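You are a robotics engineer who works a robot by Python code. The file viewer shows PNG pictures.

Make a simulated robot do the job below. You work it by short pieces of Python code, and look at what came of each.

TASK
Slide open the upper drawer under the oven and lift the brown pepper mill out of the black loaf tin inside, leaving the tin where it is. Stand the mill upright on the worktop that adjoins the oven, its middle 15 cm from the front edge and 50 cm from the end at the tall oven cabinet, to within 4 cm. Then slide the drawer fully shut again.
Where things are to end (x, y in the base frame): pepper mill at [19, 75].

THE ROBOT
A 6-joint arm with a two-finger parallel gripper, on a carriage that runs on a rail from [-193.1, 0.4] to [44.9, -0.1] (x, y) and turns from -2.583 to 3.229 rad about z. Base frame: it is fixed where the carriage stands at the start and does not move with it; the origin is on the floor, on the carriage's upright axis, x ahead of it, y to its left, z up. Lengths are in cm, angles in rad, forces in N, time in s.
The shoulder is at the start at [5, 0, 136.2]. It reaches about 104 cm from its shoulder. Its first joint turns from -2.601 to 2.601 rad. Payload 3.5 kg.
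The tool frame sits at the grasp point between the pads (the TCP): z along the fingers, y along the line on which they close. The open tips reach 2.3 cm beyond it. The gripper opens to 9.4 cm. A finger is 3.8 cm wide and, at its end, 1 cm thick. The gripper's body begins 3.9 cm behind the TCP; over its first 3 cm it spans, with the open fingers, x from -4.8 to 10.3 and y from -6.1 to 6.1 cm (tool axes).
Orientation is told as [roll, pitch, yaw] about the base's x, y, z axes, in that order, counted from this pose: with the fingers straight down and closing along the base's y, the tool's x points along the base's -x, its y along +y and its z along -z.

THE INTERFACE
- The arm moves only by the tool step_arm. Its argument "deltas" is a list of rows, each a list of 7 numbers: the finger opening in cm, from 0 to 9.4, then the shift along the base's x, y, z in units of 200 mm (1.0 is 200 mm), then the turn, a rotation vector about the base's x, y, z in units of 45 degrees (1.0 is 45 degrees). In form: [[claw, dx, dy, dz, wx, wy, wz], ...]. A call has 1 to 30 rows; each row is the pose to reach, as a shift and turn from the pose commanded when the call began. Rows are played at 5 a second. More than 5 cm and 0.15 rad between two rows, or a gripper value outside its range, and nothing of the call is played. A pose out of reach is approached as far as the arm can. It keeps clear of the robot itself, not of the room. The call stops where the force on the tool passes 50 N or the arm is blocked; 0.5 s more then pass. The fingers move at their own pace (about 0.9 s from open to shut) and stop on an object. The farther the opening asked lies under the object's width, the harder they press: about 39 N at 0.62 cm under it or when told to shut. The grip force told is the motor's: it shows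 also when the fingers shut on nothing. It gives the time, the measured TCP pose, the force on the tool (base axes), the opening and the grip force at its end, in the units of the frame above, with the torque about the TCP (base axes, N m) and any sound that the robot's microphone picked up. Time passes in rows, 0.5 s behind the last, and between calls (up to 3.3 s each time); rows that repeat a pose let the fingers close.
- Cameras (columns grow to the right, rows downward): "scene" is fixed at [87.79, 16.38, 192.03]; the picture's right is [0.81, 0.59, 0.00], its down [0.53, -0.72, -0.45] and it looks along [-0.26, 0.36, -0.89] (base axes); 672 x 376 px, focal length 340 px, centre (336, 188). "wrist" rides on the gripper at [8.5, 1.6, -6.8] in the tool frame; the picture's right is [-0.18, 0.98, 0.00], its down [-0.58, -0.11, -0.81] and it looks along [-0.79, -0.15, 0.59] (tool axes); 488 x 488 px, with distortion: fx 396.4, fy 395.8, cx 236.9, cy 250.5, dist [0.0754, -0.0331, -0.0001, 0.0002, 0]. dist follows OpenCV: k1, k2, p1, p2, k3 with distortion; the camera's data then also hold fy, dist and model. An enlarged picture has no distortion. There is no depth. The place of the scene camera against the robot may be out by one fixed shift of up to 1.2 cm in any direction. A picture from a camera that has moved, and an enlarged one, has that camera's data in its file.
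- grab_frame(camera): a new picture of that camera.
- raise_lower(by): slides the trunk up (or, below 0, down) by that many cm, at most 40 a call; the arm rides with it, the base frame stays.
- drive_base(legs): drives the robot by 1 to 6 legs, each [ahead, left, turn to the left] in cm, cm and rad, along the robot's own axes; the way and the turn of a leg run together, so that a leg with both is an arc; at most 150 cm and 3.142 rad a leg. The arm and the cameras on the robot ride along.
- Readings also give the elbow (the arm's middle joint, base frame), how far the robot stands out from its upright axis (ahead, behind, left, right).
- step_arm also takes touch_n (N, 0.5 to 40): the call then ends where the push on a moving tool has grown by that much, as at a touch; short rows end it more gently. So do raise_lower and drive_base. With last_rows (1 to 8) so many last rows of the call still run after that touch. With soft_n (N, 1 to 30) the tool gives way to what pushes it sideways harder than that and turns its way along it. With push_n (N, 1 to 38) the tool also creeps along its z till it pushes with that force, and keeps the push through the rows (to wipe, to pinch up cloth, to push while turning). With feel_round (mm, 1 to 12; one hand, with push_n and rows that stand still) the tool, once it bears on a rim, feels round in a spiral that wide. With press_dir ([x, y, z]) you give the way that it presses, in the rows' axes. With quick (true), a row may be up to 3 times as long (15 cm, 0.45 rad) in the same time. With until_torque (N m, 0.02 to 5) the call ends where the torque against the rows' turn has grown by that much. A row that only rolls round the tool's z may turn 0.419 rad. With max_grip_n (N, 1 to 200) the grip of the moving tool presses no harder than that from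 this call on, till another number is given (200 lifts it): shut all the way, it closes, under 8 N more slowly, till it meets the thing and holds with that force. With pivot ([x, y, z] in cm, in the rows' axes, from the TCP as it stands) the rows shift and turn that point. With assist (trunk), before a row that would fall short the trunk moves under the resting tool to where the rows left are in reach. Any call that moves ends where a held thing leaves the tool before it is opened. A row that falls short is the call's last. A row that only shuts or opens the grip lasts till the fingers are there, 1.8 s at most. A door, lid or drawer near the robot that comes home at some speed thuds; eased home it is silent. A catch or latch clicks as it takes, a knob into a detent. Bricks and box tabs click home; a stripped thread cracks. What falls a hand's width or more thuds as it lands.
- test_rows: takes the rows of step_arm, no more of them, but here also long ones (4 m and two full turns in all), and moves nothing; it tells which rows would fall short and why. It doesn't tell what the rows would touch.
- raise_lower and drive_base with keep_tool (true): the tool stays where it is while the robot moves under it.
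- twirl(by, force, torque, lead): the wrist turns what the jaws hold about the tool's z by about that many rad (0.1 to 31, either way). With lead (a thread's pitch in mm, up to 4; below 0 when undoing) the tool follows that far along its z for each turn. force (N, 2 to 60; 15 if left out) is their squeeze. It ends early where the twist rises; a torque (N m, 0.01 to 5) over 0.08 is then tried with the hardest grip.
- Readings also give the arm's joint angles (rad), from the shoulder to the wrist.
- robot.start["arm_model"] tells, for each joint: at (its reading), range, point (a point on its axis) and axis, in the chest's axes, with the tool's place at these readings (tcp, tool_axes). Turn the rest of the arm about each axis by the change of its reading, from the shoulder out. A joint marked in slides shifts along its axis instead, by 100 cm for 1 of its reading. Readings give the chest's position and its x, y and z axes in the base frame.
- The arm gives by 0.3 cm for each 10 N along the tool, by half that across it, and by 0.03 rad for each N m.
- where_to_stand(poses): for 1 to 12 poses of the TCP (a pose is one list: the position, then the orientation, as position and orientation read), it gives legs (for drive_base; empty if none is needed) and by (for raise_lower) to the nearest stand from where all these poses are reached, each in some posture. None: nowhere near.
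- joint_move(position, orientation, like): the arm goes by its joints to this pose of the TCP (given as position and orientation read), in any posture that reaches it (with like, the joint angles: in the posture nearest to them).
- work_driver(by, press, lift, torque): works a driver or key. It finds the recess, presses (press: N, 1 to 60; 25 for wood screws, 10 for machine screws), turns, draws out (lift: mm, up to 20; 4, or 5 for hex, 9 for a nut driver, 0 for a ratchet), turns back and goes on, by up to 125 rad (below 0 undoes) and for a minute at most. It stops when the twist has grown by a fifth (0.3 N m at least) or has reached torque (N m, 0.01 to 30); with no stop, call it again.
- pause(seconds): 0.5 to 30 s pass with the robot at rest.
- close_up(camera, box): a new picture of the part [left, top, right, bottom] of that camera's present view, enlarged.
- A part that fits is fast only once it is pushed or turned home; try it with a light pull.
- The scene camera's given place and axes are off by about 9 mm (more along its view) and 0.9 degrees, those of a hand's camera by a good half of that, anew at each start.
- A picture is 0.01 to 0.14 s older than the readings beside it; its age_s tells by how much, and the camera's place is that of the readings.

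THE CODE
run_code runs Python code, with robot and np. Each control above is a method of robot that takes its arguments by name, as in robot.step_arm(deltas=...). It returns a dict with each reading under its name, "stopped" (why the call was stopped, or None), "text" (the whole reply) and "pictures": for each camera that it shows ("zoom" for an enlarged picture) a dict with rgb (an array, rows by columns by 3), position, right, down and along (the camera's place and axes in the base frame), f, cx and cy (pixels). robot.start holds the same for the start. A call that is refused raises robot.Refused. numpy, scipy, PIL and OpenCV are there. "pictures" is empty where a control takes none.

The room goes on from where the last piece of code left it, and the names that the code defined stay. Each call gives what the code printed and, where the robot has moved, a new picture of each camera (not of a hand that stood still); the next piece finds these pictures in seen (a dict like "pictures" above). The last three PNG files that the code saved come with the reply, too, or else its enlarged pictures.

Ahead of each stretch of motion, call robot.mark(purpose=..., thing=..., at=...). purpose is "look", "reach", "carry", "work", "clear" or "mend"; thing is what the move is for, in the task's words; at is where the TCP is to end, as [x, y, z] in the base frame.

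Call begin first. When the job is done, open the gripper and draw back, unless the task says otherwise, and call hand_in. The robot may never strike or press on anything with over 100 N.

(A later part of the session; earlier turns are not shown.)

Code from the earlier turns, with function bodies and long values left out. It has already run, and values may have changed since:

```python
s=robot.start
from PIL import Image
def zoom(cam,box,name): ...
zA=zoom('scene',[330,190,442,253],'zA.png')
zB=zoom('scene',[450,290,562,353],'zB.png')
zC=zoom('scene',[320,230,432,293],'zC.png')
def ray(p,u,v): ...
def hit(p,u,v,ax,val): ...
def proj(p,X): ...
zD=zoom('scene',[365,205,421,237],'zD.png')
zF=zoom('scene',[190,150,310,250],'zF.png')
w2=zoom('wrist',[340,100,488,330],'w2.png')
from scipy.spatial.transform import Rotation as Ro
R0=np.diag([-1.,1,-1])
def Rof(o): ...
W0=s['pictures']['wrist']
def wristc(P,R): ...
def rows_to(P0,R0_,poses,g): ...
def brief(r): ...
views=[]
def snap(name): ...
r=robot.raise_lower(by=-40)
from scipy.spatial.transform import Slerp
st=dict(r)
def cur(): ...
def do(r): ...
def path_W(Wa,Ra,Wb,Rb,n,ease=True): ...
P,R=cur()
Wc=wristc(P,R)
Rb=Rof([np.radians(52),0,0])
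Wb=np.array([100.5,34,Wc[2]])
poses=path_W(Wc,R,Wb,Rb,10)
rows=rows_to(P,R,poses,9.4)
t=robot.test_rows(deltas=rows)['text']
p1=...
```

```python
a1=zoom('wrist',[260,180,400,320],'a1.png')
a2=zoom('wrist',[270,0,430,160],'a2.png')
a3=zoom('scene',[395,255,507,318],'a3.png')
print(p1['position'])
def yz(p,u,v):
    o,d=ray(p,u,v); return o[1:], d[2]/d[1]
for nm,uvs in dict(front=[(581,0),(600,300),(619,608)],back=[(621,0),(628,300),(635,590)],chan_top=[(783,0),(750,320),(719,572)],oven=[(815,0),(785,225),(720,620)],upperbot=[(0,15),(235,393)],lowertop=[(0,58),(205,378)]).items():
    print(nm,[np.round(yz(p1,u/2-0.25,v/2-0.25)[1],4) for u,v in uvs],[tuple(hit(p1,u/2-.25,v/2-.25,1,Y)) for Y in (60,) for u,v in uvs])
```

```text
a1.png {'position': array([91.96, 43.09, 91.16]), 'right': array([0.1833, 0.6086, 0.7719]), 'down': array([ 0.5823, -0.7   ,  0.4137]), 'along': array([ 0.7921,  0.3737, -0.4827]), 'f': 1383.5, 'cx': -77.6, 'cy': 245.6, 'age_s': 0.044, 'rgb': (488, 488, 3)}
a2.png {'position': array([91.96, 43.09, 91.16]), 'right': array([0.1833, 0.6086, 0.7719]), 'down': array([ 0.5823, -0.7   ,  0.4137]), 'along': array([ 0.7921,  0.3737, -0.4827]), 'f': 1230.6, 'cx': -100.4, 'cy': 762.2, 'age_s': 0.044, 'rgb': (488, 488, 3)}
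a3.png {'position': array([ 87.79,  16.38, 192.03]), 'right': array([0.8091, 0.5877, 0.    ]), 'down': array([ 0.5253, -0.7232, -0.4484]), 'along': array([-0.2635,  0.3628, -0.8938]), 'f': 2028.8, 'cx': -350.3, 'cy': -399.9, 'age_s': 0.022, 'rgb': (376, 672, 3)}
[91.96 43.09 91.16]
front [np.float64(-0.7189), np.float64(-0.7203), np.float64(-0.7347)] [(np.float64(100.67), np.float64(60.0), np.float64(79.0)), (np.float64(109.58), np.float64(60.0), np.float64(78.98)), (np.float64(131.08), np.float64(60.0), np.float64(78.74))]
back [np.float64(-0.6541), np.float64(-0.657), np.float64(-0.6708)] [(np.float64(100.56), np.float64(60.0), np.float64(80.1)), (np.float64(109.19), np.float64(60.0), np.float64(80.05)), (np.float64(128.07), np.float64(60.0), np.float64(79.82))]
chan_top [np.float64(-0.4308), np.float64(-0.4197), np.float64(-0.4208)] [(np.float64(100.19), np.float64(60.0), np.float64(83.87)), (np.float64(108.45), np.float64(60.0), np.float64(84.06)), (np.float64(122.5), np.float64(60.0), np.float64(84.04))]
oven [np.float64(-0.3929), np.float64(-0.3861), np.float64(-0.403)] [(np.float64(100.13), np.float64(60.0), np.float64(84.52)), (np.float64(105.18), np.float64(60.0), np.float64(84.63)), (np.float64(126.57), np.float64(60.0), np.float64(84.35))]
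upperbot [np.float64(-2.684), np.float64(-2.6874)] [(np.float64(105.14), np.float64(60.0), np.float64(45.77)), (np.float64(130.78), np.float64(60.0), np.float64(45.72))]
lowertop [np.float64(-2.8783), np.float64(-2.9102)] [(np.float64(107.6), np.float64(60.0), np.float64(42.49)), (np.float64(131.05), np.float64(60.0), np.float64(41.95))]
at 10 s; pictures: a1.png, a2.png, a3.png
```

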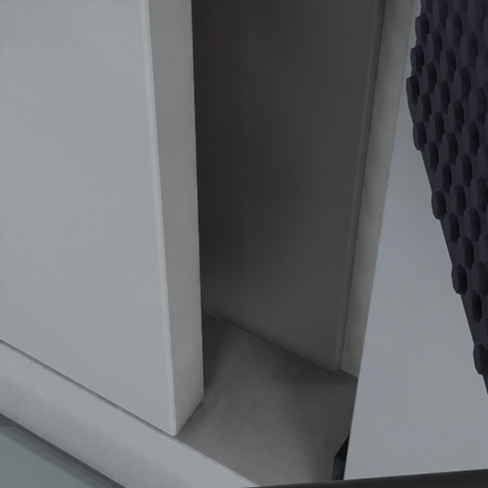

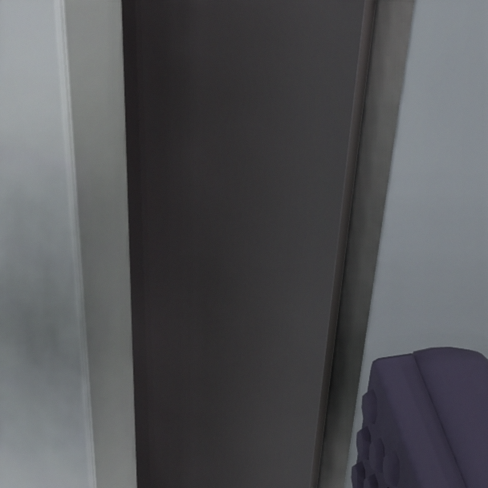

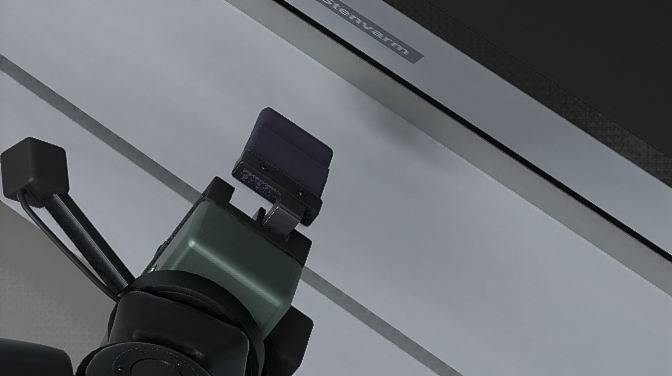

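```python
do(robot.raise_lower(by=-7.3))
p2,q2=snap('near2')
b1=zoom('wrist',[300,180,440,320],'b1.png')
b2=zoom('wrist',[328,0,488,160],'b2.png')
Image.fromarray(p2['rgb']).resize((976,976),Image.LANCZOS).save('n2.png')
```

```text
{'clock': 11.1, 'position': [100.52, 47.6, 78.45], 'orientation': [0.904, -0.001, 0.0], 'wrist_force': [0.8, 0.3, -0.2], 'moment': [0.04, 0.0, 0.03], 'opening': 9.4, 'finger_force': 0.0, 'joint angles': [-0.506, 0.0, 0.148, 0.148, 0.838, -1.176, 0.333], 'chest position': [34.89, -0.01, 89.23], 'robot x, y, heading': [34.71, -0.31, 0.007], 'stopped': None}
b1.png {'position': array([91.96, 43.11, 83.74]), 'right': array([0.1827, 0.6086, 0.7721]), 'down': array([ 0.5829, -0.6995,  0.4135]), 'along': array([ 0.7917,  0.3745, -0.4826]), 'f': 1385.1, 'cx': -214.7, 'cy': 245.6, 'age_s': 0.051, 'rgb': (488, 488, 3)}
b2.png {'position': array([91.96, 43.11, 83.74]), 'right': array([0.1827, 0.6086, 0.7721]), 'down': array([ 0.5829, -0.6995,  0.4135]), 'along': array([ 0.7917,  0.3745, -0.4826]), 'f': 1238.9, 'cx': -276.9, 'cy': 763.8, 'age_s': 0.051, 'rgb': (488, 488, 3)}
at 11 s; pictures: scene, wrist, b1.png, b2.png, n2.png
```

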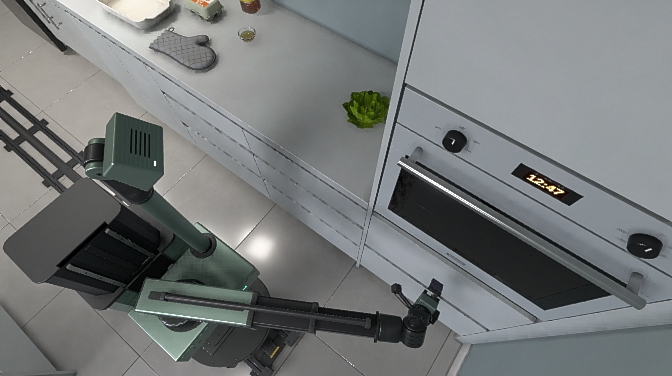

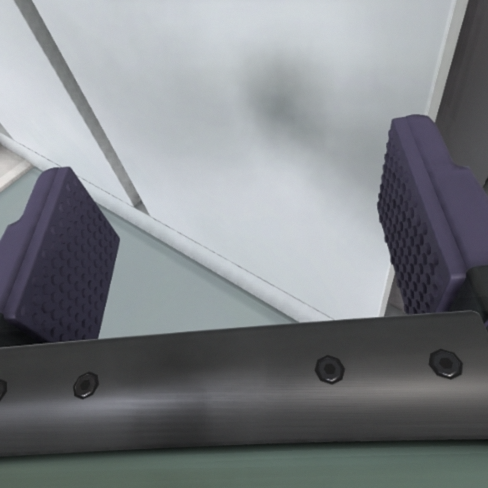

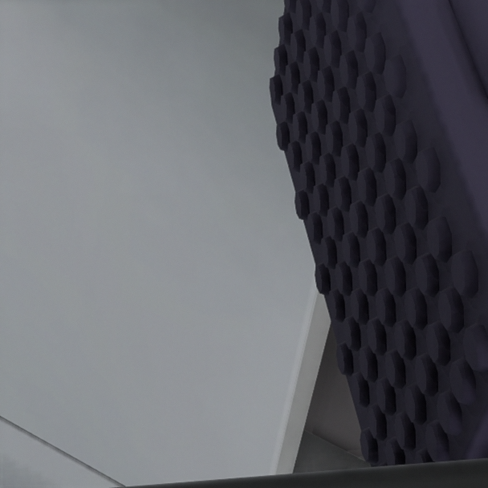

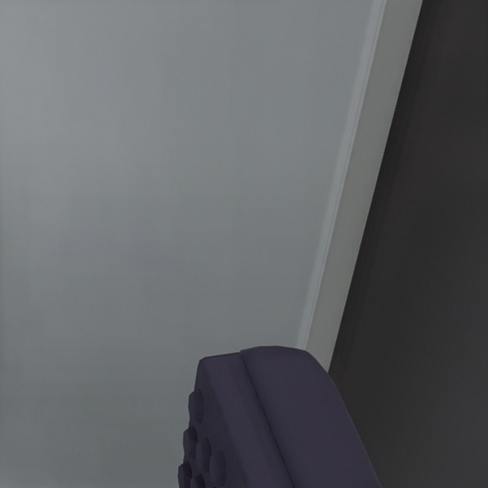

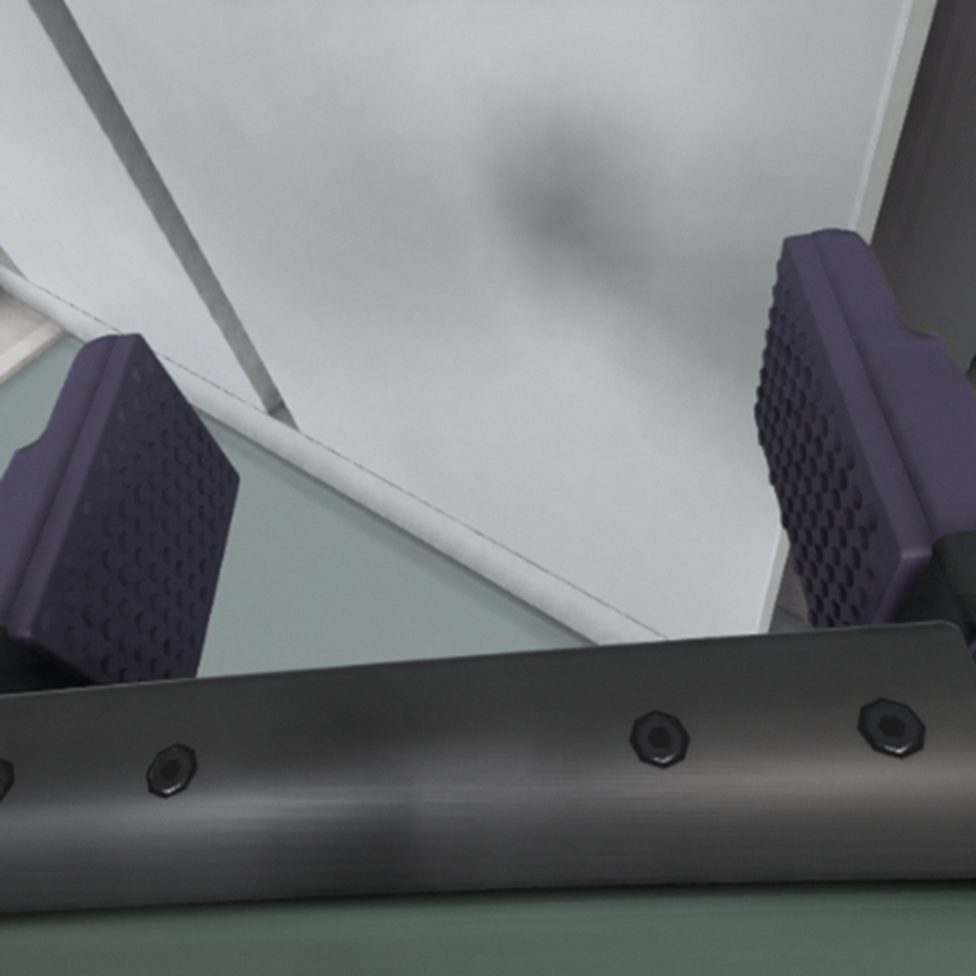

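```python
def line_x(obs):
    A=[];b=[]
    for p,u,v in obs:
        o,d=ray(p,u,v); n=np.array([-d[2],d[1]]);n/=np.linalg.norm(n);A.append(n);b.append(n@o[1:])
    A=np.array(A);b=np.array(b);x=np.linalg.lstsq(A,b,rcond=None)[0];return np.round(x,2),np.round(A@x-b,2)
print('front',line_x([(a2,61,0),(a2,90,487),(b2,380,0),(b2,301,347)]))
print('back',line_x([(a2,122,0),(a2,136,487),(b2,423,0),(b2,329,371)]))
print('upper bottom',line_x([(p1,0,7),(p1,117,196),(p2,25,0),(p2,149,215)]))
# camera check in tool frame: pad tip corners, both fingers
def tray(u,v,p=None):
    p=p or W0
    o,d=ray(p,u,v); Pp=np.array(s['position']);Rp=Rof(s['orientation']); return Rp.T@(o-Pp),Rp.T@d
for nm,(u,v) in dict(Rnear=(392.5,119.5),Rfar=(378,205),Lnear=(68.5,167),Lfar=(119.5,238.5),Rnearbase=(452,277),Lnearbase=(16,320)).items():
    o,d=tray(u,v); 
    y=4.75*np.sign(d[1]); t=(y-o[1])/d[1]; print(nm,np.round(o,2),np.round(o+t*d,2))
```

```text
front (array([60.22, 78.75]), array([-0.08,  0.08, -0.01,  0.02]))
back (array([61.93, 78.79]), array([-0.05,  0.05, -0.02,  0.02]))
upper bottom (array([62.27, 39.64]), array([-0.05,  0.02,  0.18, -0.16]))
Rnear [ 8.52  1.59 -6.95] [0.53 4.75 3.21]
Rfar [ 8.52  1.59 -6.95] [-3.34  4.75  3.34]
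Lnear [ 8.52  1.59 -6.95] [ 1.52 -4.75  2.02]
Lfar [ 8.52  1.59 -6.95] [-1.99 -4.75  2.06]
Rnearbase [ 8.52  1.59 -6.95] [ 0.55  4.75 -2.3 ]
Lnearbase [ 8.52  1.59 -6.95] [ 1.38 -4.75 -2.86]
at 11 s; pictures: none, as the robot has not moved
```

```python
from scipy.interpolate import PchipInterpolator
P,R=cur()
Rc=Rof([np.radians(52),0,0]); Wc=wristc(P,R); Pc=Wc+17.2*Rc[:,2]
Tt=np.array([0,4.7,19.5])
T0=Wc+Rc@Tt; print(Wc,T0)
k=[0,4,7,10,13]
fy=PchipInterpolator(k,[T0[1],59.5,62.3,63.2,63.55]); fth=PchipInterpolator(k,[38,38.8,41,45,48])
poses=[]
for i in range(1,14):
    r_=Rof([np.radians(90-fth(i)),0,0]); off=r_@Tt
    w=np.array([Wc[0],fy(i)-off[1],Wc[2]]); poses.append((w+17.2*r_[:,2],r_))
    print(i,np.round(w+off,2))
rows=rows_to(Pc,Rc,poses,9.4)
t=robot.test_rows(deltas=rows)['text'];print(t)
if 'every row' in t:
    robot.mark(purpose='reach',thing='grip groove of the upper drawer',at=[float(v) for v in poses[-1][0]])
    do(robot.step_arm(deltas=rows,touch_n=6))
    p3,q3=snap('hook')
    c1=zoom('wrist',[288,0,488,330],'c1.png')
    c2=zoom('scene',[405,240,517,303],'c2.png')
```

```text
[100.50936229  34.08411829  89.08770785] [100.50936229  52.34393692  80.78595963]
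1 [100.51  54.52  80.77]
2 [100.51  56.46  80.71]
3 [100.51  58.13  80.63]
4 [100.51  59.5   80.53]
5 [100.51  60.66  80.37]
6 [100.51  61.64  80.13]
7 [100.51  62.3   79.84]
8 [100.51  62.7   79.47]
9 [100.51  62.99  79.02]
10 [100.51  63.2   78.62]
11 [100.51  63.36  78.3 ]
12 [100.51  63.49  78.  ]
13 [100.51  63.55  77.74]
every row is in reach
{'clock': 17.4, 'position': [100.5, 58.27, 76.12], 'orientation': [0.734, 0.001, 0.0], 'wrist_force': [0.7, 0.0, 0.2], 'moment': [-0.02, 0.02, 0.04], 'opening': 9.4, 'finger_force': 0.0, 'joint angles': [-0.653, 0.0, 0.183, 0.183, 0.621, -1.148, 0.52], 'chest position': [34.7, -0.14, 88.87], 'robot x, y, heading': [34.71, -0.31, 0.007], 'stopped': None}
c1.png {'position': array([91.81, 54.98, 82.26]), 'right': array([0.1828, 0.7295, 0.6592]), 'down': array([ 0.5816, -0.6208,  0.5258]), 'along': array([ 0.7926,  0.2872, -0.5377]), 'f': 596.8, 'cx': 116.3, 'cy': 368.5, 'age_s': 0.028, 'rgb': (488, 488, 3)}
c2.png {'position': array([ 87.79,  16.38, 192.03]), 'right': array([0.8091, 0.5877, 0.    ]), 'down': array([ 0.5253, -0.7232, -0.4484]), 'along': array([-0.2635,  0.3628, -0.8938]), 'f': 2028.8, 'cx': -410.0, 'cy': -310.3, 'age_s': 0.038, 'rgb': (376, 672, 3)}
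at 17 s; pictures: scene, wrist, c1.png, c2.png
```

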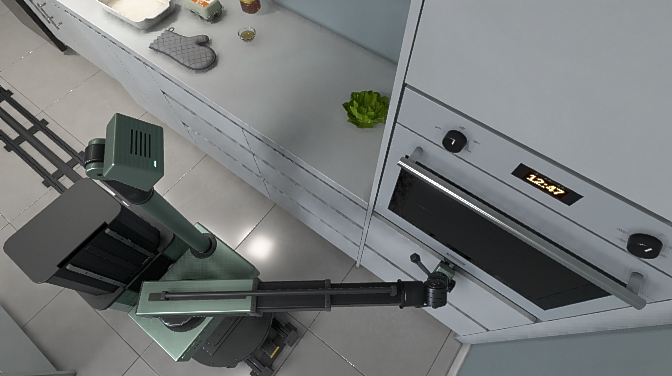

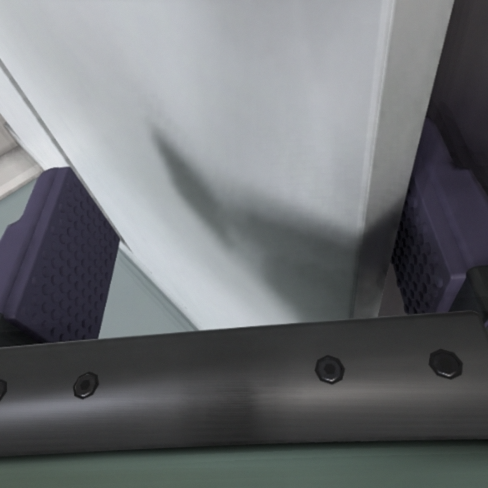

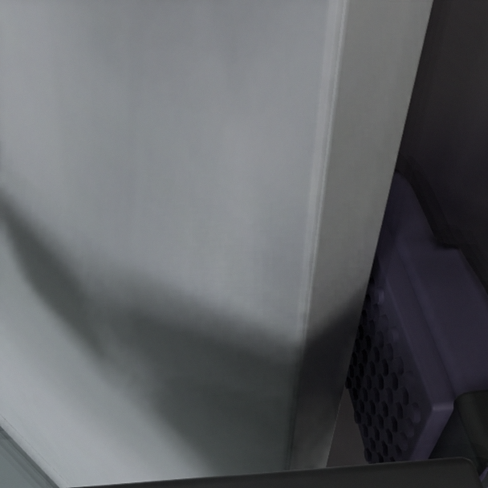

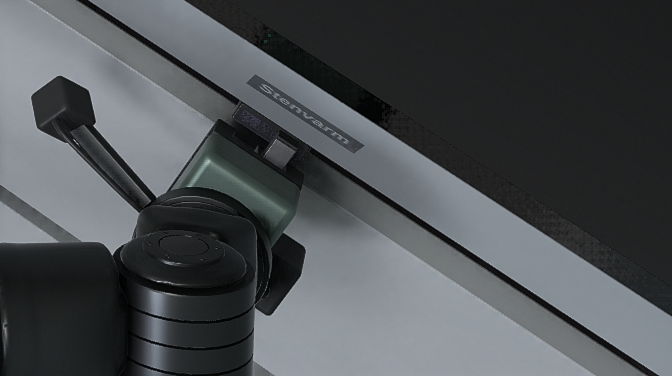

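```python
def ease(n,mix=0.75):
    t=np.linspace(0,1,n+1)[1:]
    return (0.5-0.5*np.cos(np.pi*t))*mix+(1-mix)*t
rows=[[9.4,0,-28.5*u/20,0,0,0,0] for u in ease(20,0.9)]
t=robot.test_rows(deltas=rows)['text'];print(t)
if 'every row' in t:
    robot.mark(purpose='work',thing='upper drawer under the oven',at=[100.5,29.8,76.1])
    do(robot.step_arm(deltas=rows))
    p4,q4=snap('pull1')
    d1=zoom('scene',[310,220,560,376],'d1.png')
```

```text
every row is in reach
{'clock': 21.7, 'position': [100.39, 30.01, 76.22], 'orientation': [0.734, 0.003, -0.002], 'wrist_force': [-2.4, 3.1, 5.0], 'moment': [0.05, 0.03, 0.01], 'opening': 9.4, 'finger_force': 0.5, 'joint angles': [-0.291, 0.0, 0.117, 0.117, 0.714, -1.375, 0.223], 'chest position': [34.67, -0.14, 88.87], 'robot x, y, heading': [34.71, -0.31, 0.007], 'stopped': None}
d1.png {'position': array([ 87.79,  16.38, 192.03]), 'right': array([0.8091, 0.5877, 0.    ]), 'down': array([ 0.5253, -0.7232, -0.4484]), 'along': array([-0.2635,  0.3628, -0.8938]), 'f': 819.3, 'cx': 97.4, 'cy': -77.1, 'age_s': 0.033, 'rgb': (376, 672, 3)}
at 22 s; pictures: scene, wrist, d1.png
```

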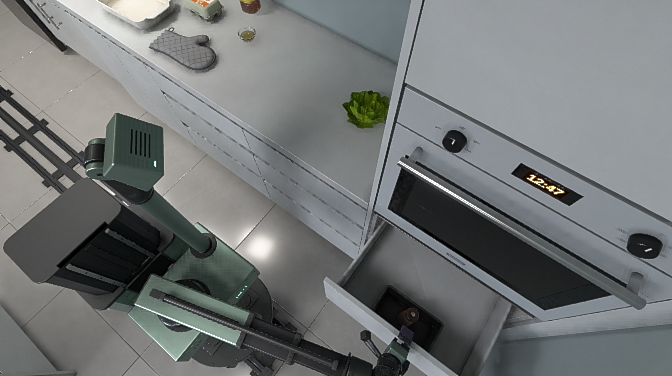

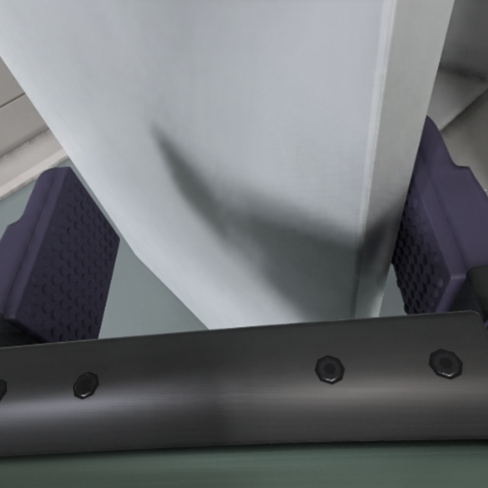

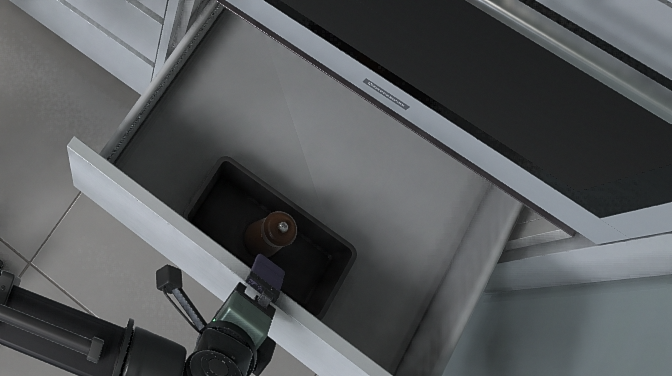

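```python
e1=zoom('scene',[370,280,460,345],'e1.png')
e2=zoom('scene',[395,300,431,330],'e2.png')
e3=zoom('scene',[318,205,440,300],'e3.png')
```

```text
e1.png {'position': array([ 87.79,  16.38, 192.03]), 'right': array([0.8091, 0.5877, 0.    ]), 'down': array([ 0.5253, -0.7232, -0.4484]), 'along': array([-0.2635,  0.3628, -0.8938]), 'f': 1966.4, 'cx': -121.0, 'cy': -532.2, 'age_s': 0.033, 'rgb': (376, 672, 3)}
e2.png {'position': array([ 87.79,  16.38, 192.03]), 'right': array([0.8091, 0.5877, 0.    ]), 'down': array([ 0.5253, -0.7232, -0.4484]), 'along': array([-0.2635,  0.3628, -0.8938]), 'f': 4260.4, 'cx': -629.1, 'cy': -1403.7, 'age_s': 0.033, 'rgb': (376, 672, 3)}
e3.png {'position': array([ 87.79,  16.38, 192.03]), 'right': array([0.8091, 0.5877, 0.    ]), 'down': array([ 0.5253, -0.7232, -0.4484]), 'along': array([-0.2635,  0.3628, -0.8938]), 'f': 1345.4, 'cx': 165.8, 'cy': -67.3, 'age_s': 0.033, 'rgb': (376, 672, 3)}
at 22 s; pictures: e1.png, e2.png, e3.png
```

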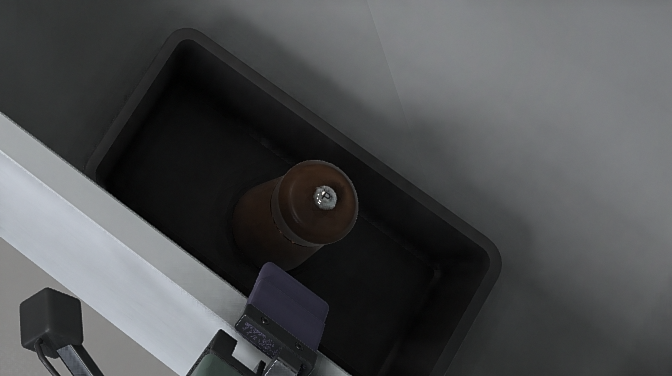

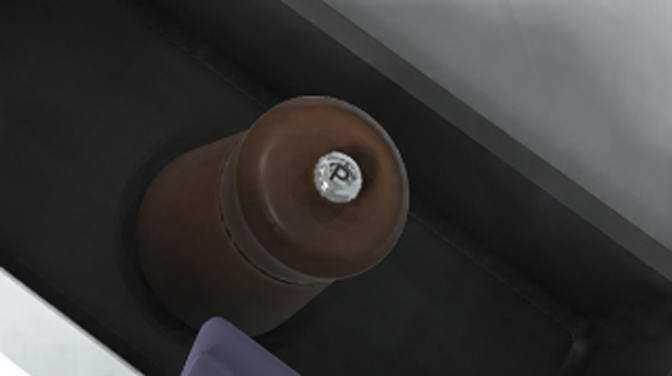

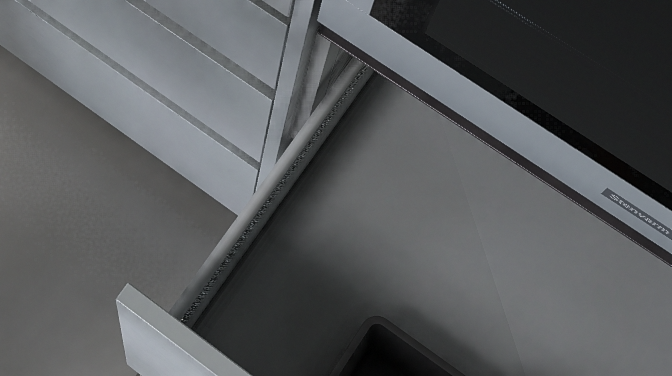

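```python
from scipy.optimize import least_squares
def corr(p,x):
    Rr=Ro.from_rotvec(x[:3]).as_matrix(); q=dict(p)
    for k in ('right','down','along'): q[k]=Rr@np.array(p[k])
    q['position']=np.array(p['position'])+x[3:6]; return q
Pn1=np.array([100.5,47.59,85.75]);Rn1=Rof([0.902,-0.001,0.002])
Pp1=np.array([100.39,30.01,76.22]);Rp1=Rof([0.734,0.003,-0.002])
tip=np.array([0,5.45,2.2])
def res(x):
    Xl,Xr,Zb,Zl,Zlb,Yf,Zt,D,Yp,Xp,Xo1,Zo=x[6:]
    o=[]
    def add(p,X,uv,sig): o.extend((proj(corr(p,x),X)-uv)/p['f']*np.linalg.norm(np.array(X)-p['position'])/sig)
    add(a3,Pn1+Rn1@tip,(300,128),0.15); add(e1,Pp1+Rp1@tip,(298,283),0.15)
    add(zF,np.array(s['position'])+Rof(s['orientation'])@np.array([-1.7,-5.1,2.2]),(335,337),0.3)
    add(zD,[Xl,Yf,Zt],(90,121),0.1); add(zD,[Xl,Yf+1.75,Zt],(121,79),0.1)
    add(e3,[Xl,Yf-D,Zt],(116,299),0.1); add(e3,[Xl,Yf-D+1.75,Zt],(128,283),0.1)
    add(zB,[Xr,Yf,Zt],(503,197),0.15); add(zA,[Xl,Yf,Zb],(212,318),0.15); add(zB,[Xr,Yf,Zb],(245,243),0.15)
    add(zC,[Xl,Yf,Zl],(267,95),0.15); add(zC,[Xl,Yf,Zlb],(243,202),0.15); add(zB,[Xr,Yf,Zl],(222,246),0.15); add(zB,[Xr,Yf,Zlb],(67,274),0.15)
    o+= [(Yf-60.4)/0.2,(Zt-78.95)/0.2,(D-28.1)/0.3]
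    o+= list(x[:3]/0.012)+list(x[3:6]/0.8)+[(Yp-60)/10,(Xp-70)/10,(Xo1-70)/10,(Zo-85)/10]
    return np.array(o)
sol=least_squares(res,np.r_[np.zeros(6),71,131,46,42,10,60.4,79,28.1,60,70,70,85])
xc=sol.x; print(np.round(xc,3)); print(np.round(sol.fun,1))
E1,E2,E3,D1=[corr(p,xc) for p in (e1,e2,e3,d1)]
print('panel foot',hit(corr(zC,xc),217,221,2,0),hit(corr(zC,xc),232,226,2,0))
for z in (46,48,50,52,54):
    b=hit(E2,222,240,2,z); 
    print('base',z,b,'knob', hit(E2,339,177,1,b[1]),hit(E2,339,177,0,b[0]),'head',hit(E2,321,185,1,b[1]))
print('floor/wall right',[hit(D1,410,345,2,z) for z in (47,50,53)],[hit(D1,492,187,2,z) for z in (47,50,53)])
for z in (60,65,70,73): print(z,'wall top L',hit(E3,170,310,2,z),hit(E3,355,58,2,z),'R',hit(D1,522,205,2,z),hit(D1,437,375,2,z))
print('wall L at front back-face',hit(E3,170,311,1,34.05),hit(E3,181,320,1,34.05),hit(E3,193,329,1,34.05))
```

```text
[-5.00000e-03  3.00000e-03  9.00000e-03 -1.56000e-01 -2.50000e-02
 -4.62000e-01  7.05050e+01  1.30622e+02  4.56020e+01  4.16850e+01
  8.99100e+00  6.00670e+01  7.88550e+01  2.84460e+01  6.00000e+01
  7.00000e+01  7.00000e+01  8.50000e+01]
[-0.6  1.  -0.6  0.8  1.1 -1.6 -0.5  0.1 -0.2 -0.2 -0.1  0.5  0.6 -0.6
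  0.5 -0.3  0.   0.4  0.2 -0.5  0.5  0.3 -0.2 -0.2  0.1  0.1 -0.1 -0.2
 -1.7 -0.5  1.2 -0.4  0.2  0.7 -0.2 -0.  -0.6  0.   0.   0.   0. ]
panel foot [68.76 59.27  0.  ] [70.17 59.72  0.  ]
base 46 [100.73  43.2   46.  ] knob [100.86  43.2   64.31] [100.73  42.94  65.52] head [100.8   43.2   61.97]
base 48 [100.55  42.83  48.  ] knob [100.67  42.83  66.06] [100.55  42.58  67.25] head [100.61  42.83  63.76]
base 50 [100.37  42.46  50.  ] knob [100.49  42.46  67.82] [100.37  42.21  68.98] head [100.43  42.46  65.55]
base 52 [100.19  42.09  52.  ] knob [100.31  42.09  69.57] [100.19  41.85  70.72] head [100.25  42.09  67.33]
base 54 [100.01  41.72  54.  ] knob [100.13  41.72  71.32] [100.01  41.48  72.45] head [100.07  41.72  69.12]
floor/wall right [array([127.51,  43.52,  47.  ]), array([126.69,  42.96,  50.  ]), array([125.86,  42.4 ,  53.  ])] [array([127.77,  73.32,  47.  ]), array([126.94,  72.14,  50.  ]), array([126.1 ,  70.96,  53.  ])]
60 wall top L [72.42 36.48 60.  ] [72.66 68.69 60.  ] R [128.96  68.45  60.  ] [128.69  39.94  60.  ]
65 wall top L [73.   35.71 65.  ] [73.23 66.7  65.  ] R [127.39  66.47  65.  ] [127.13  39.05  65.  ]
70 wall top L [73.58 34.95 70.  ] [73.8  64.71 70.  ] R [125.82  64.49  70.  ] [125.57  38.15  70.  ]
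73 wall top L [73.92 34.49 73.  ] [74.14 63.52 73.  ] R [124.87  63.3   73.  ] [124.63  37.61  73.  ]
wall L at front back-face [74.25 34.05 75.43] [75.41 34.05 75.11] [76.66 34.05 75.13]
at 22 s; pictures: none, as the robot has not moved
```

```python
def zoomb(cam,box,name,gain=1.0,gamma=1.0):
    z=robot.close_up(camera=cam,box=box)['pictures']['zoom']
    im=(255*np.clip((z['rgb']/255.*gain),0,1)**gamma).astype(np.uint8)
    Image.fromarray(im).resize((im.shape[1]*2,im.shape[0]*2),Image.BICUBIC).save(name); return z
f1=zoomb('scene',[330,215,410,295],'f1.png',1.6,0.7)
f2=zoomb('scene',[440,290,540,376],'f2.png',1.6,0.7)
f3=zoomb('scene',[230,300,420,376],'f3.png',1.6,0.7)
```

```text
at 22 s; pictures: f1.png, f2.png, f3.png
```

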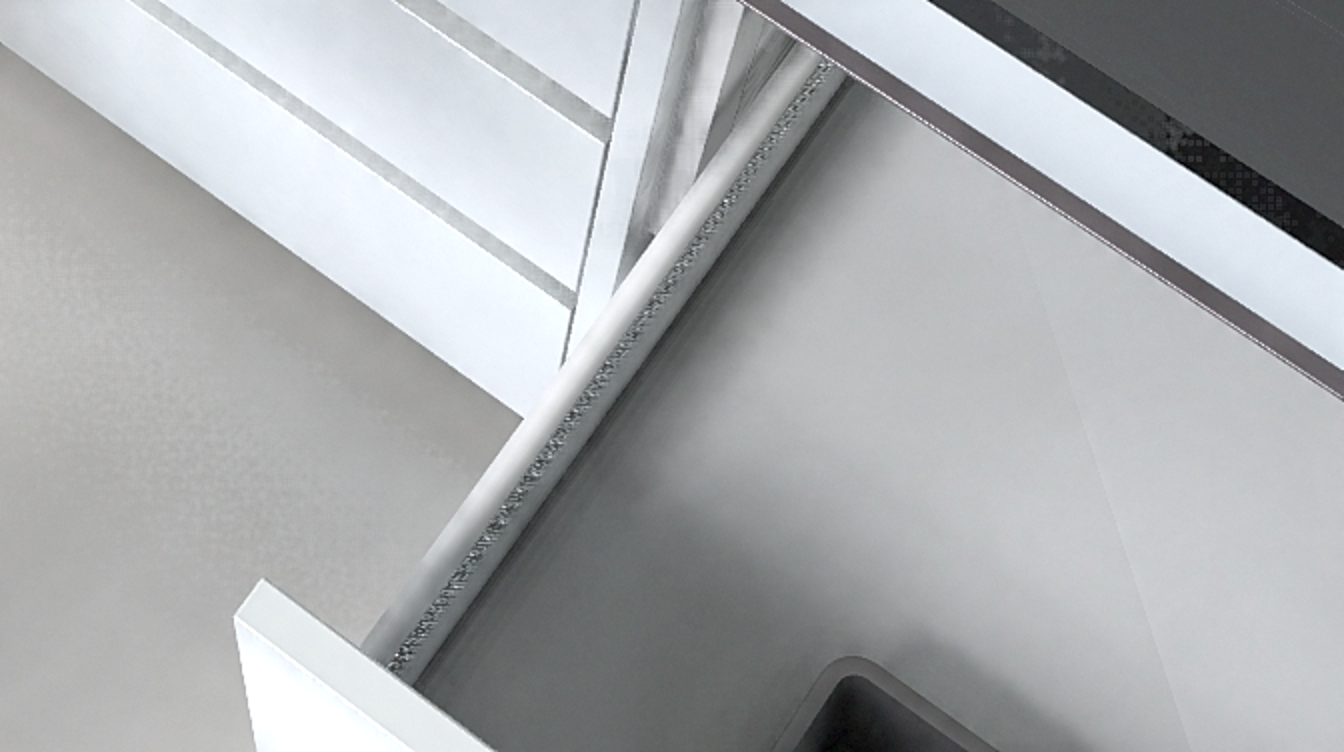

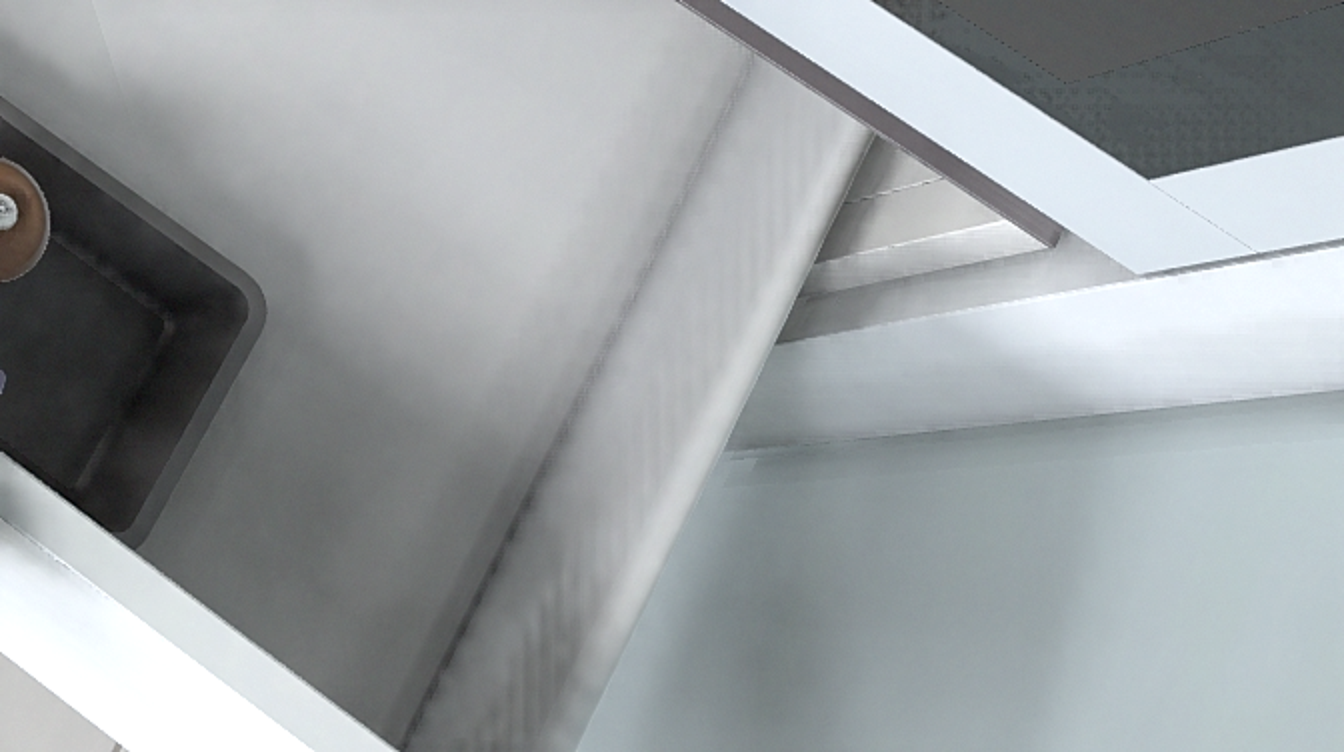

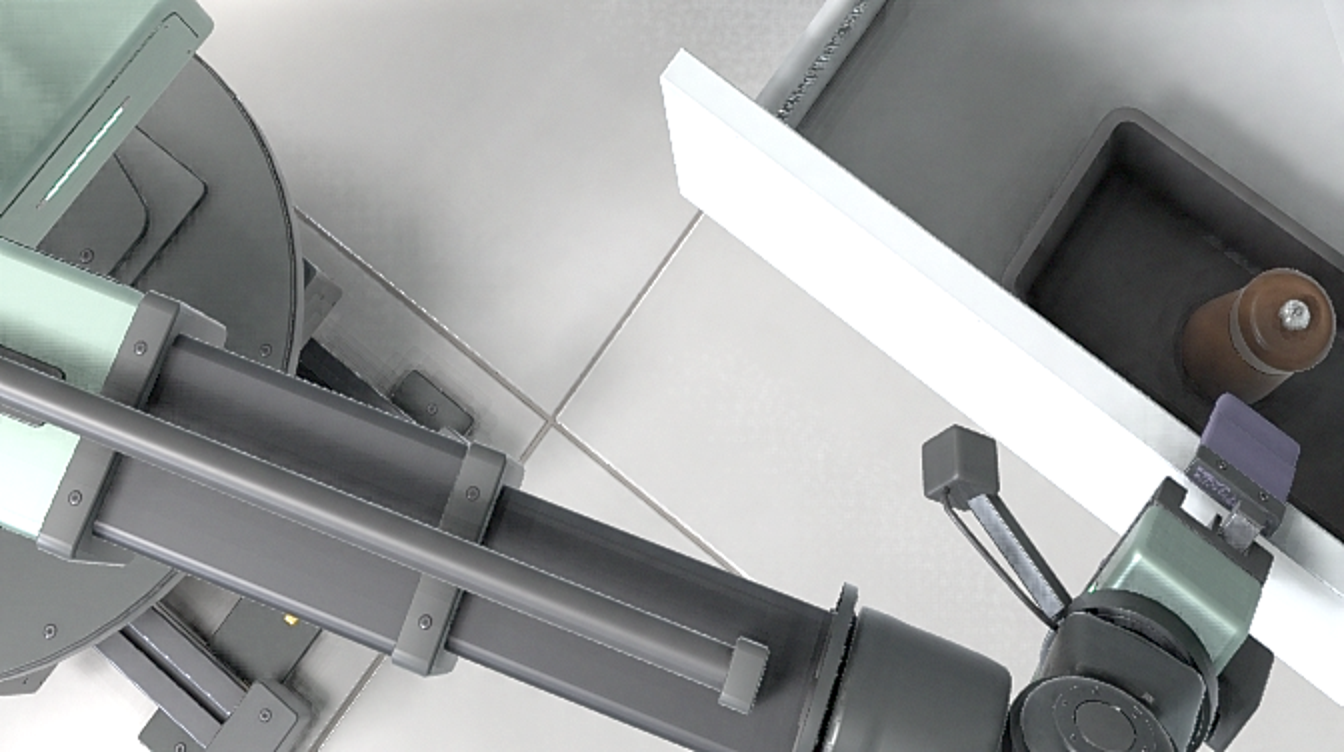

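```python
F1,F2,F3,ZF=[corr(p,xc) for p in (f1,f2,f3,zF)]
for z in (46,47,48,49,50,51,52):
    l=[hit(F1,415/2,686/2,2,z)[0],hit(F1,853/2,82/2,2,z)[0]]; r_=[hit(F2,403/2,748/2,2,z)[0],hit(F2,752/2,55/2,2,z)[0]]
    print(z,l,r_,(np.mean(l)+np.mean(r_))/2)
for z in (58,60,62,64,66):
    l=[hit(F1,360/2,645/2,2,z)[0],hit(F1,797/2,42/2,2,z)[0]]; r_=[hit(F2,577/2,750/2,2,z)[0],hit(F2,876/2,135/2,2,z)[0]]
    print('top',z,l,r_,(np.mean(l)+np.mean(r_))/2)
# mill silhouettes
print('head circle',hit(E2,232,190,2,64.5),hit(E2,409,195,2,64.5),hit(E2,318,96,2,64.5),hit(E2,322,280,2,64.5))
print('base circle',hit(E2,137,228,2,49.5),hit(E2,215,145,2,56),hit(E2,290,318,2,51))
print('tin rim',[hit(E1,*uv,2,56) for uv in [(178,22),(508,252),(85,172),(448,375)]])
print('tin bottom',[hit(E1,*uv,2,49.5) for uv in [(180,72),(440,272)]])
# forearm widths, start pose
Wst=np.array([55.28,29.45,136.13]); a_=np.array([0.8638,0.5038,0]); 
def perp(p,u,v,O,a):
    o,d=ray(p,u,v); n=np.cross(d,a); n/=np.linalg.norm(n); dist=(o-O)@n
    A=np.array([d,-a]).T; t=np.linalg.lstsq(A,O-o,rcond=None)[0]; return round(float(dist),2),round(float(t[1]),1)
for nm,uv in dict(fl_top=(97,2),fl_bot=(70,169),h_top=(150,17),h_bot=(130,163),sq_top=(50,2),sq_bot=(25,157),drum_top=(290,21),drum_bot=(270,190),cable=(185,187)).items(): print(nm,perp(ZF,*uv,Wst,a_))
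P,R=cur();Wc=wristc(P,R);a2_=Wc-np.array([39.7,-0.1,Wc[2]]);a2_/=np.linalg.norm(a2_)
for nm,uv in dict(in_top=(700,555),in_bot=(640,730),mid_top=(330,385),mid_bot=(260,600),col_top=(515,460),col_bot=(395,668),fl=(850,582),gr_top=(220,325),gr_bot=(42,555)).items(): print(nm,perp(F3,uv[0]/2,uv[1]/2,Wc,a2_))
```

```text
46 [np.float64(73.81), np.float64(74.13)] [np.float64(127.74), np.float64(127.64)] 100.83
47 [np.float64(73.91), np.float64(74.22)] [np.float64(127.46), np.float64(127.37)] 100.74
48 [np.float64(74.0), np.float64(74.31)] [np.float64(127.19), np.float64(127.09)] 100.64750000000001
49 [np.float64(74.1), np.float64(74.41)] [np.float64(126.91), np.float64(126.82)] 100.56
50 [np.float64(74.19), np.float64(74.5)] [np.float64(126.64), np.float64(126.54)] 100.4675
51 [np.float64(74.29), np.float64(74.59)] [np.float64(126.36), np.float64(126.27)] 100.3775
52 [np.float64(74.38), np.float64(74.69)] [np.float64(126.09), np.float64(126.0)] 100.28999999999999
top 58 [np.float64(72.18), np.float64(72.21)] [np.float64(129.95), np.float64(129.99)] 101.0825
top 60 [np.float64(72.41), np.float64(72.44)] [np.float64(129.32), np.float64(129.36)] 100.8825
top 62 [np.float64(72.64), np.float64(72.67)] [np.float64(128.69), np.float64(128.72)] 100.67999999999999
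top 64 [np.float64(72.87), np.float64(72.9)] [np.float64(128.05), np.float64(128.09)] 100.47749999999999
top 66 [np.float64(73.1), np.float64(73.14)] [np.float64(127.42), np.float64(127.45)] 100.2775
head circle [98.6  41.08 64.5 ] [102.66  43.91  64.5 ] [99.25 44.68 64.5 ] [101.84  40.54  64.5 ]
base circle [98.09 41.28 49.5 ] [98.26 43.52 56.  ] [103.12  41.59  51.  ]
tin rim [array([87.97, 48.68, 56.  ]), array([112.81,  49.03,  56.  ]), array([88.27, 36.97, 56.  ]), array([113.23,  40.43,  56.  ])]
tin bottom [array([89.95, 47.42, 49.5 ]), array([110.96,  46.79,  49.5 ])]
fl_top (-4.18, -10.3)
fl_bot (4.19, -10.9)
h_top (-3.68, -7.6)
h_bot (3.61, -7.9)
sq_top (-3.97, -12.7)
sq_bot (3.82, -13.3)
drum_top (-4.12, -0.6)
drum_bot (4.25, -0.8)
cable (4.52, -5.0)
in_top (-3.07, -15.9)
in_bot (3.26, -16.0)
mid_top (-3.92, -31.9)
mid_bot (4.01, -31.3)
col_top (-3.82, -23.9)
col_bot (4.42, -25.5)
fl (-4.1, -10.2)
gr_top (-4.5, -36.9)
gr_bot (5.39, -39.8)
at 22 s; pictures: none, as the robot has not moved
```

```python
robot.mark(purpose='clear',thing='upper drawer under the oven',at=[100.4,30.0,89.2])
do(robot.raise_lower(by=13))
p5,q5=snap('unhooked')
g1=zoomb('scene',[370,280,460,345],'g1.png',1.4,0.8)
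P,R=cur(); Wc=wristc(P,R); print(Wc)
Rc=Rof([np.radians(42),0,0]); Pc=Wc+17.2*Rc[:,2]
poses=path_W(Wc,Rc,np.array([100.4,42.6,Wc[2]]),Rof([0,0,0]),12)
print(min(min((p+r_@np.array([0,y,2.3]))[2] for y in (-5.7,5.7)) for p,r_ in poses))
rows=rows_to(Pc,Rc,poses,9.4)
print(robot.test_rows(deltas=rows)['text'])
```

```text
{'clock': 23.8, 'position': [100.51, 29.95, 89.11], 'orientation': [0.729, -0.002, -0.001], 'wrist_force': [0.2, 0.2, 0.1], 'moment': [0.0, -0.01, 0.03], 'opening': 9.4, 'finger_force': 0.1, 'joint angles': [-0.291, 0.0, 0.117, 0.117, 0.707, -1.372, 0.223], 'chest position': [34.68, -0.19, 101.84], 'robot x, y, heading': [34.71, -0.31, 0.007], 'stopped': None}
[100.47288577  18.4926964  101.93843781]
81.62244048614691
every row is in reach
at 24 s; pictures: scene, wrist, g1.png
```

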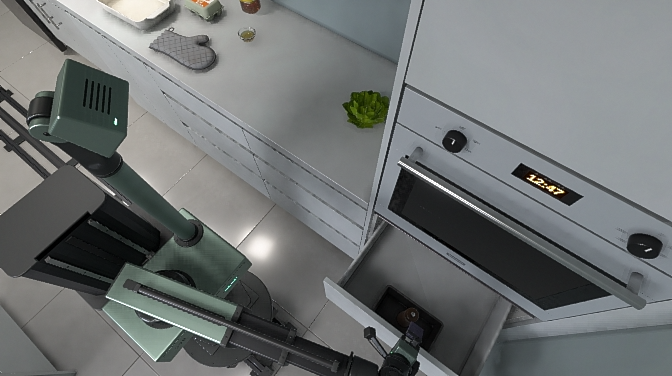

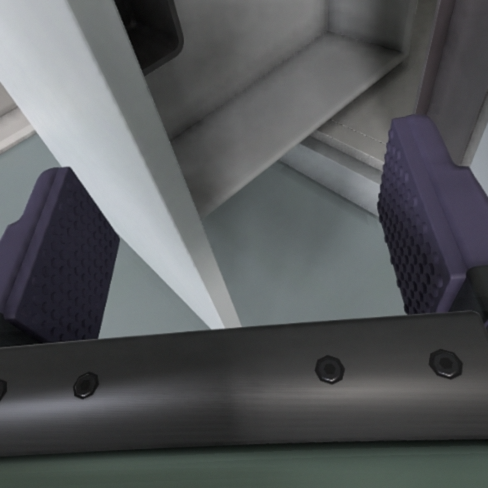

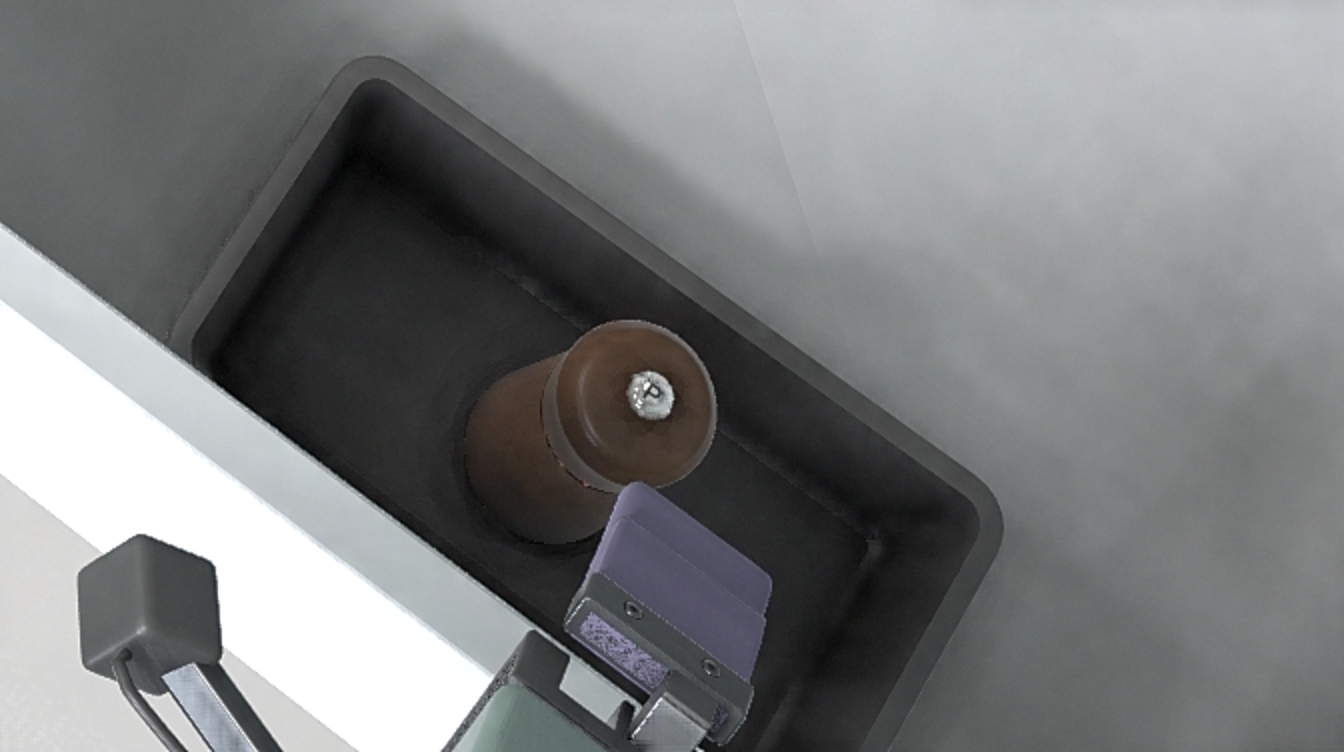

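```python
robot.mark(purpose='reach',thing='brown pepper mill',at=[100.4,42.6,65.8])
do(robot.step_arm(deltas=rows))
p6,q6=snap('over')
Image.fromarray(p6['rgb']).resize((976,976),Image.LANCZOS).save('h0.png')
do(robot.raise_lower(by=-10))
p7,q7=snap('over2')
Image.fromarray(p7['rgb']).resize((976,976),Image.LANCZOS).save('h1.png')
h2=zoomb('scene',[320,260,460,360],'h2.png',1.4,0.8)
```

```text
{'clock': 26.5, 'position': [100.33, 42.37, 84.63], 'orientation': [-0.005, 0.001, -0.003], 'wrist_force': [0.6, 0.1, -0.1], 'moment': [-0.02, -0.01, -0.02], 'opening': 9.4, 'finger_force': 0.0, 'joint angles': [-0.607, 0.0, 0.171, 0.171, -0.002, -1.574, 0.614], 'chest position': [34.69, -0.18, 101.8], 'robot x, y, heading': [34.71, -0.31, 0.007], 'stopped': None}
{'clock': 27.9, 'position': [100.3, 42.39, 74.7], 'orientation': [-0.003, 0.001, -0.003], 'wrist_force': [-0.3, 0.8, -0.7], 'moment': [0.0, -0.02, -0.02], 'opening': 9.4, 'finger_force': 0.0, 'joint angles': [-0.607, 0.0, 0.171, 0.171, -0.002, -1.574, 0.614], 'chest position': [34.75, -0.07, 91.75], 'robot x, y, heading': [34.71, -0.31, 0.007], 'stopped': None}
at 28 s; pictures: scene, wrist, h0.png, h1.png, h2.png
```

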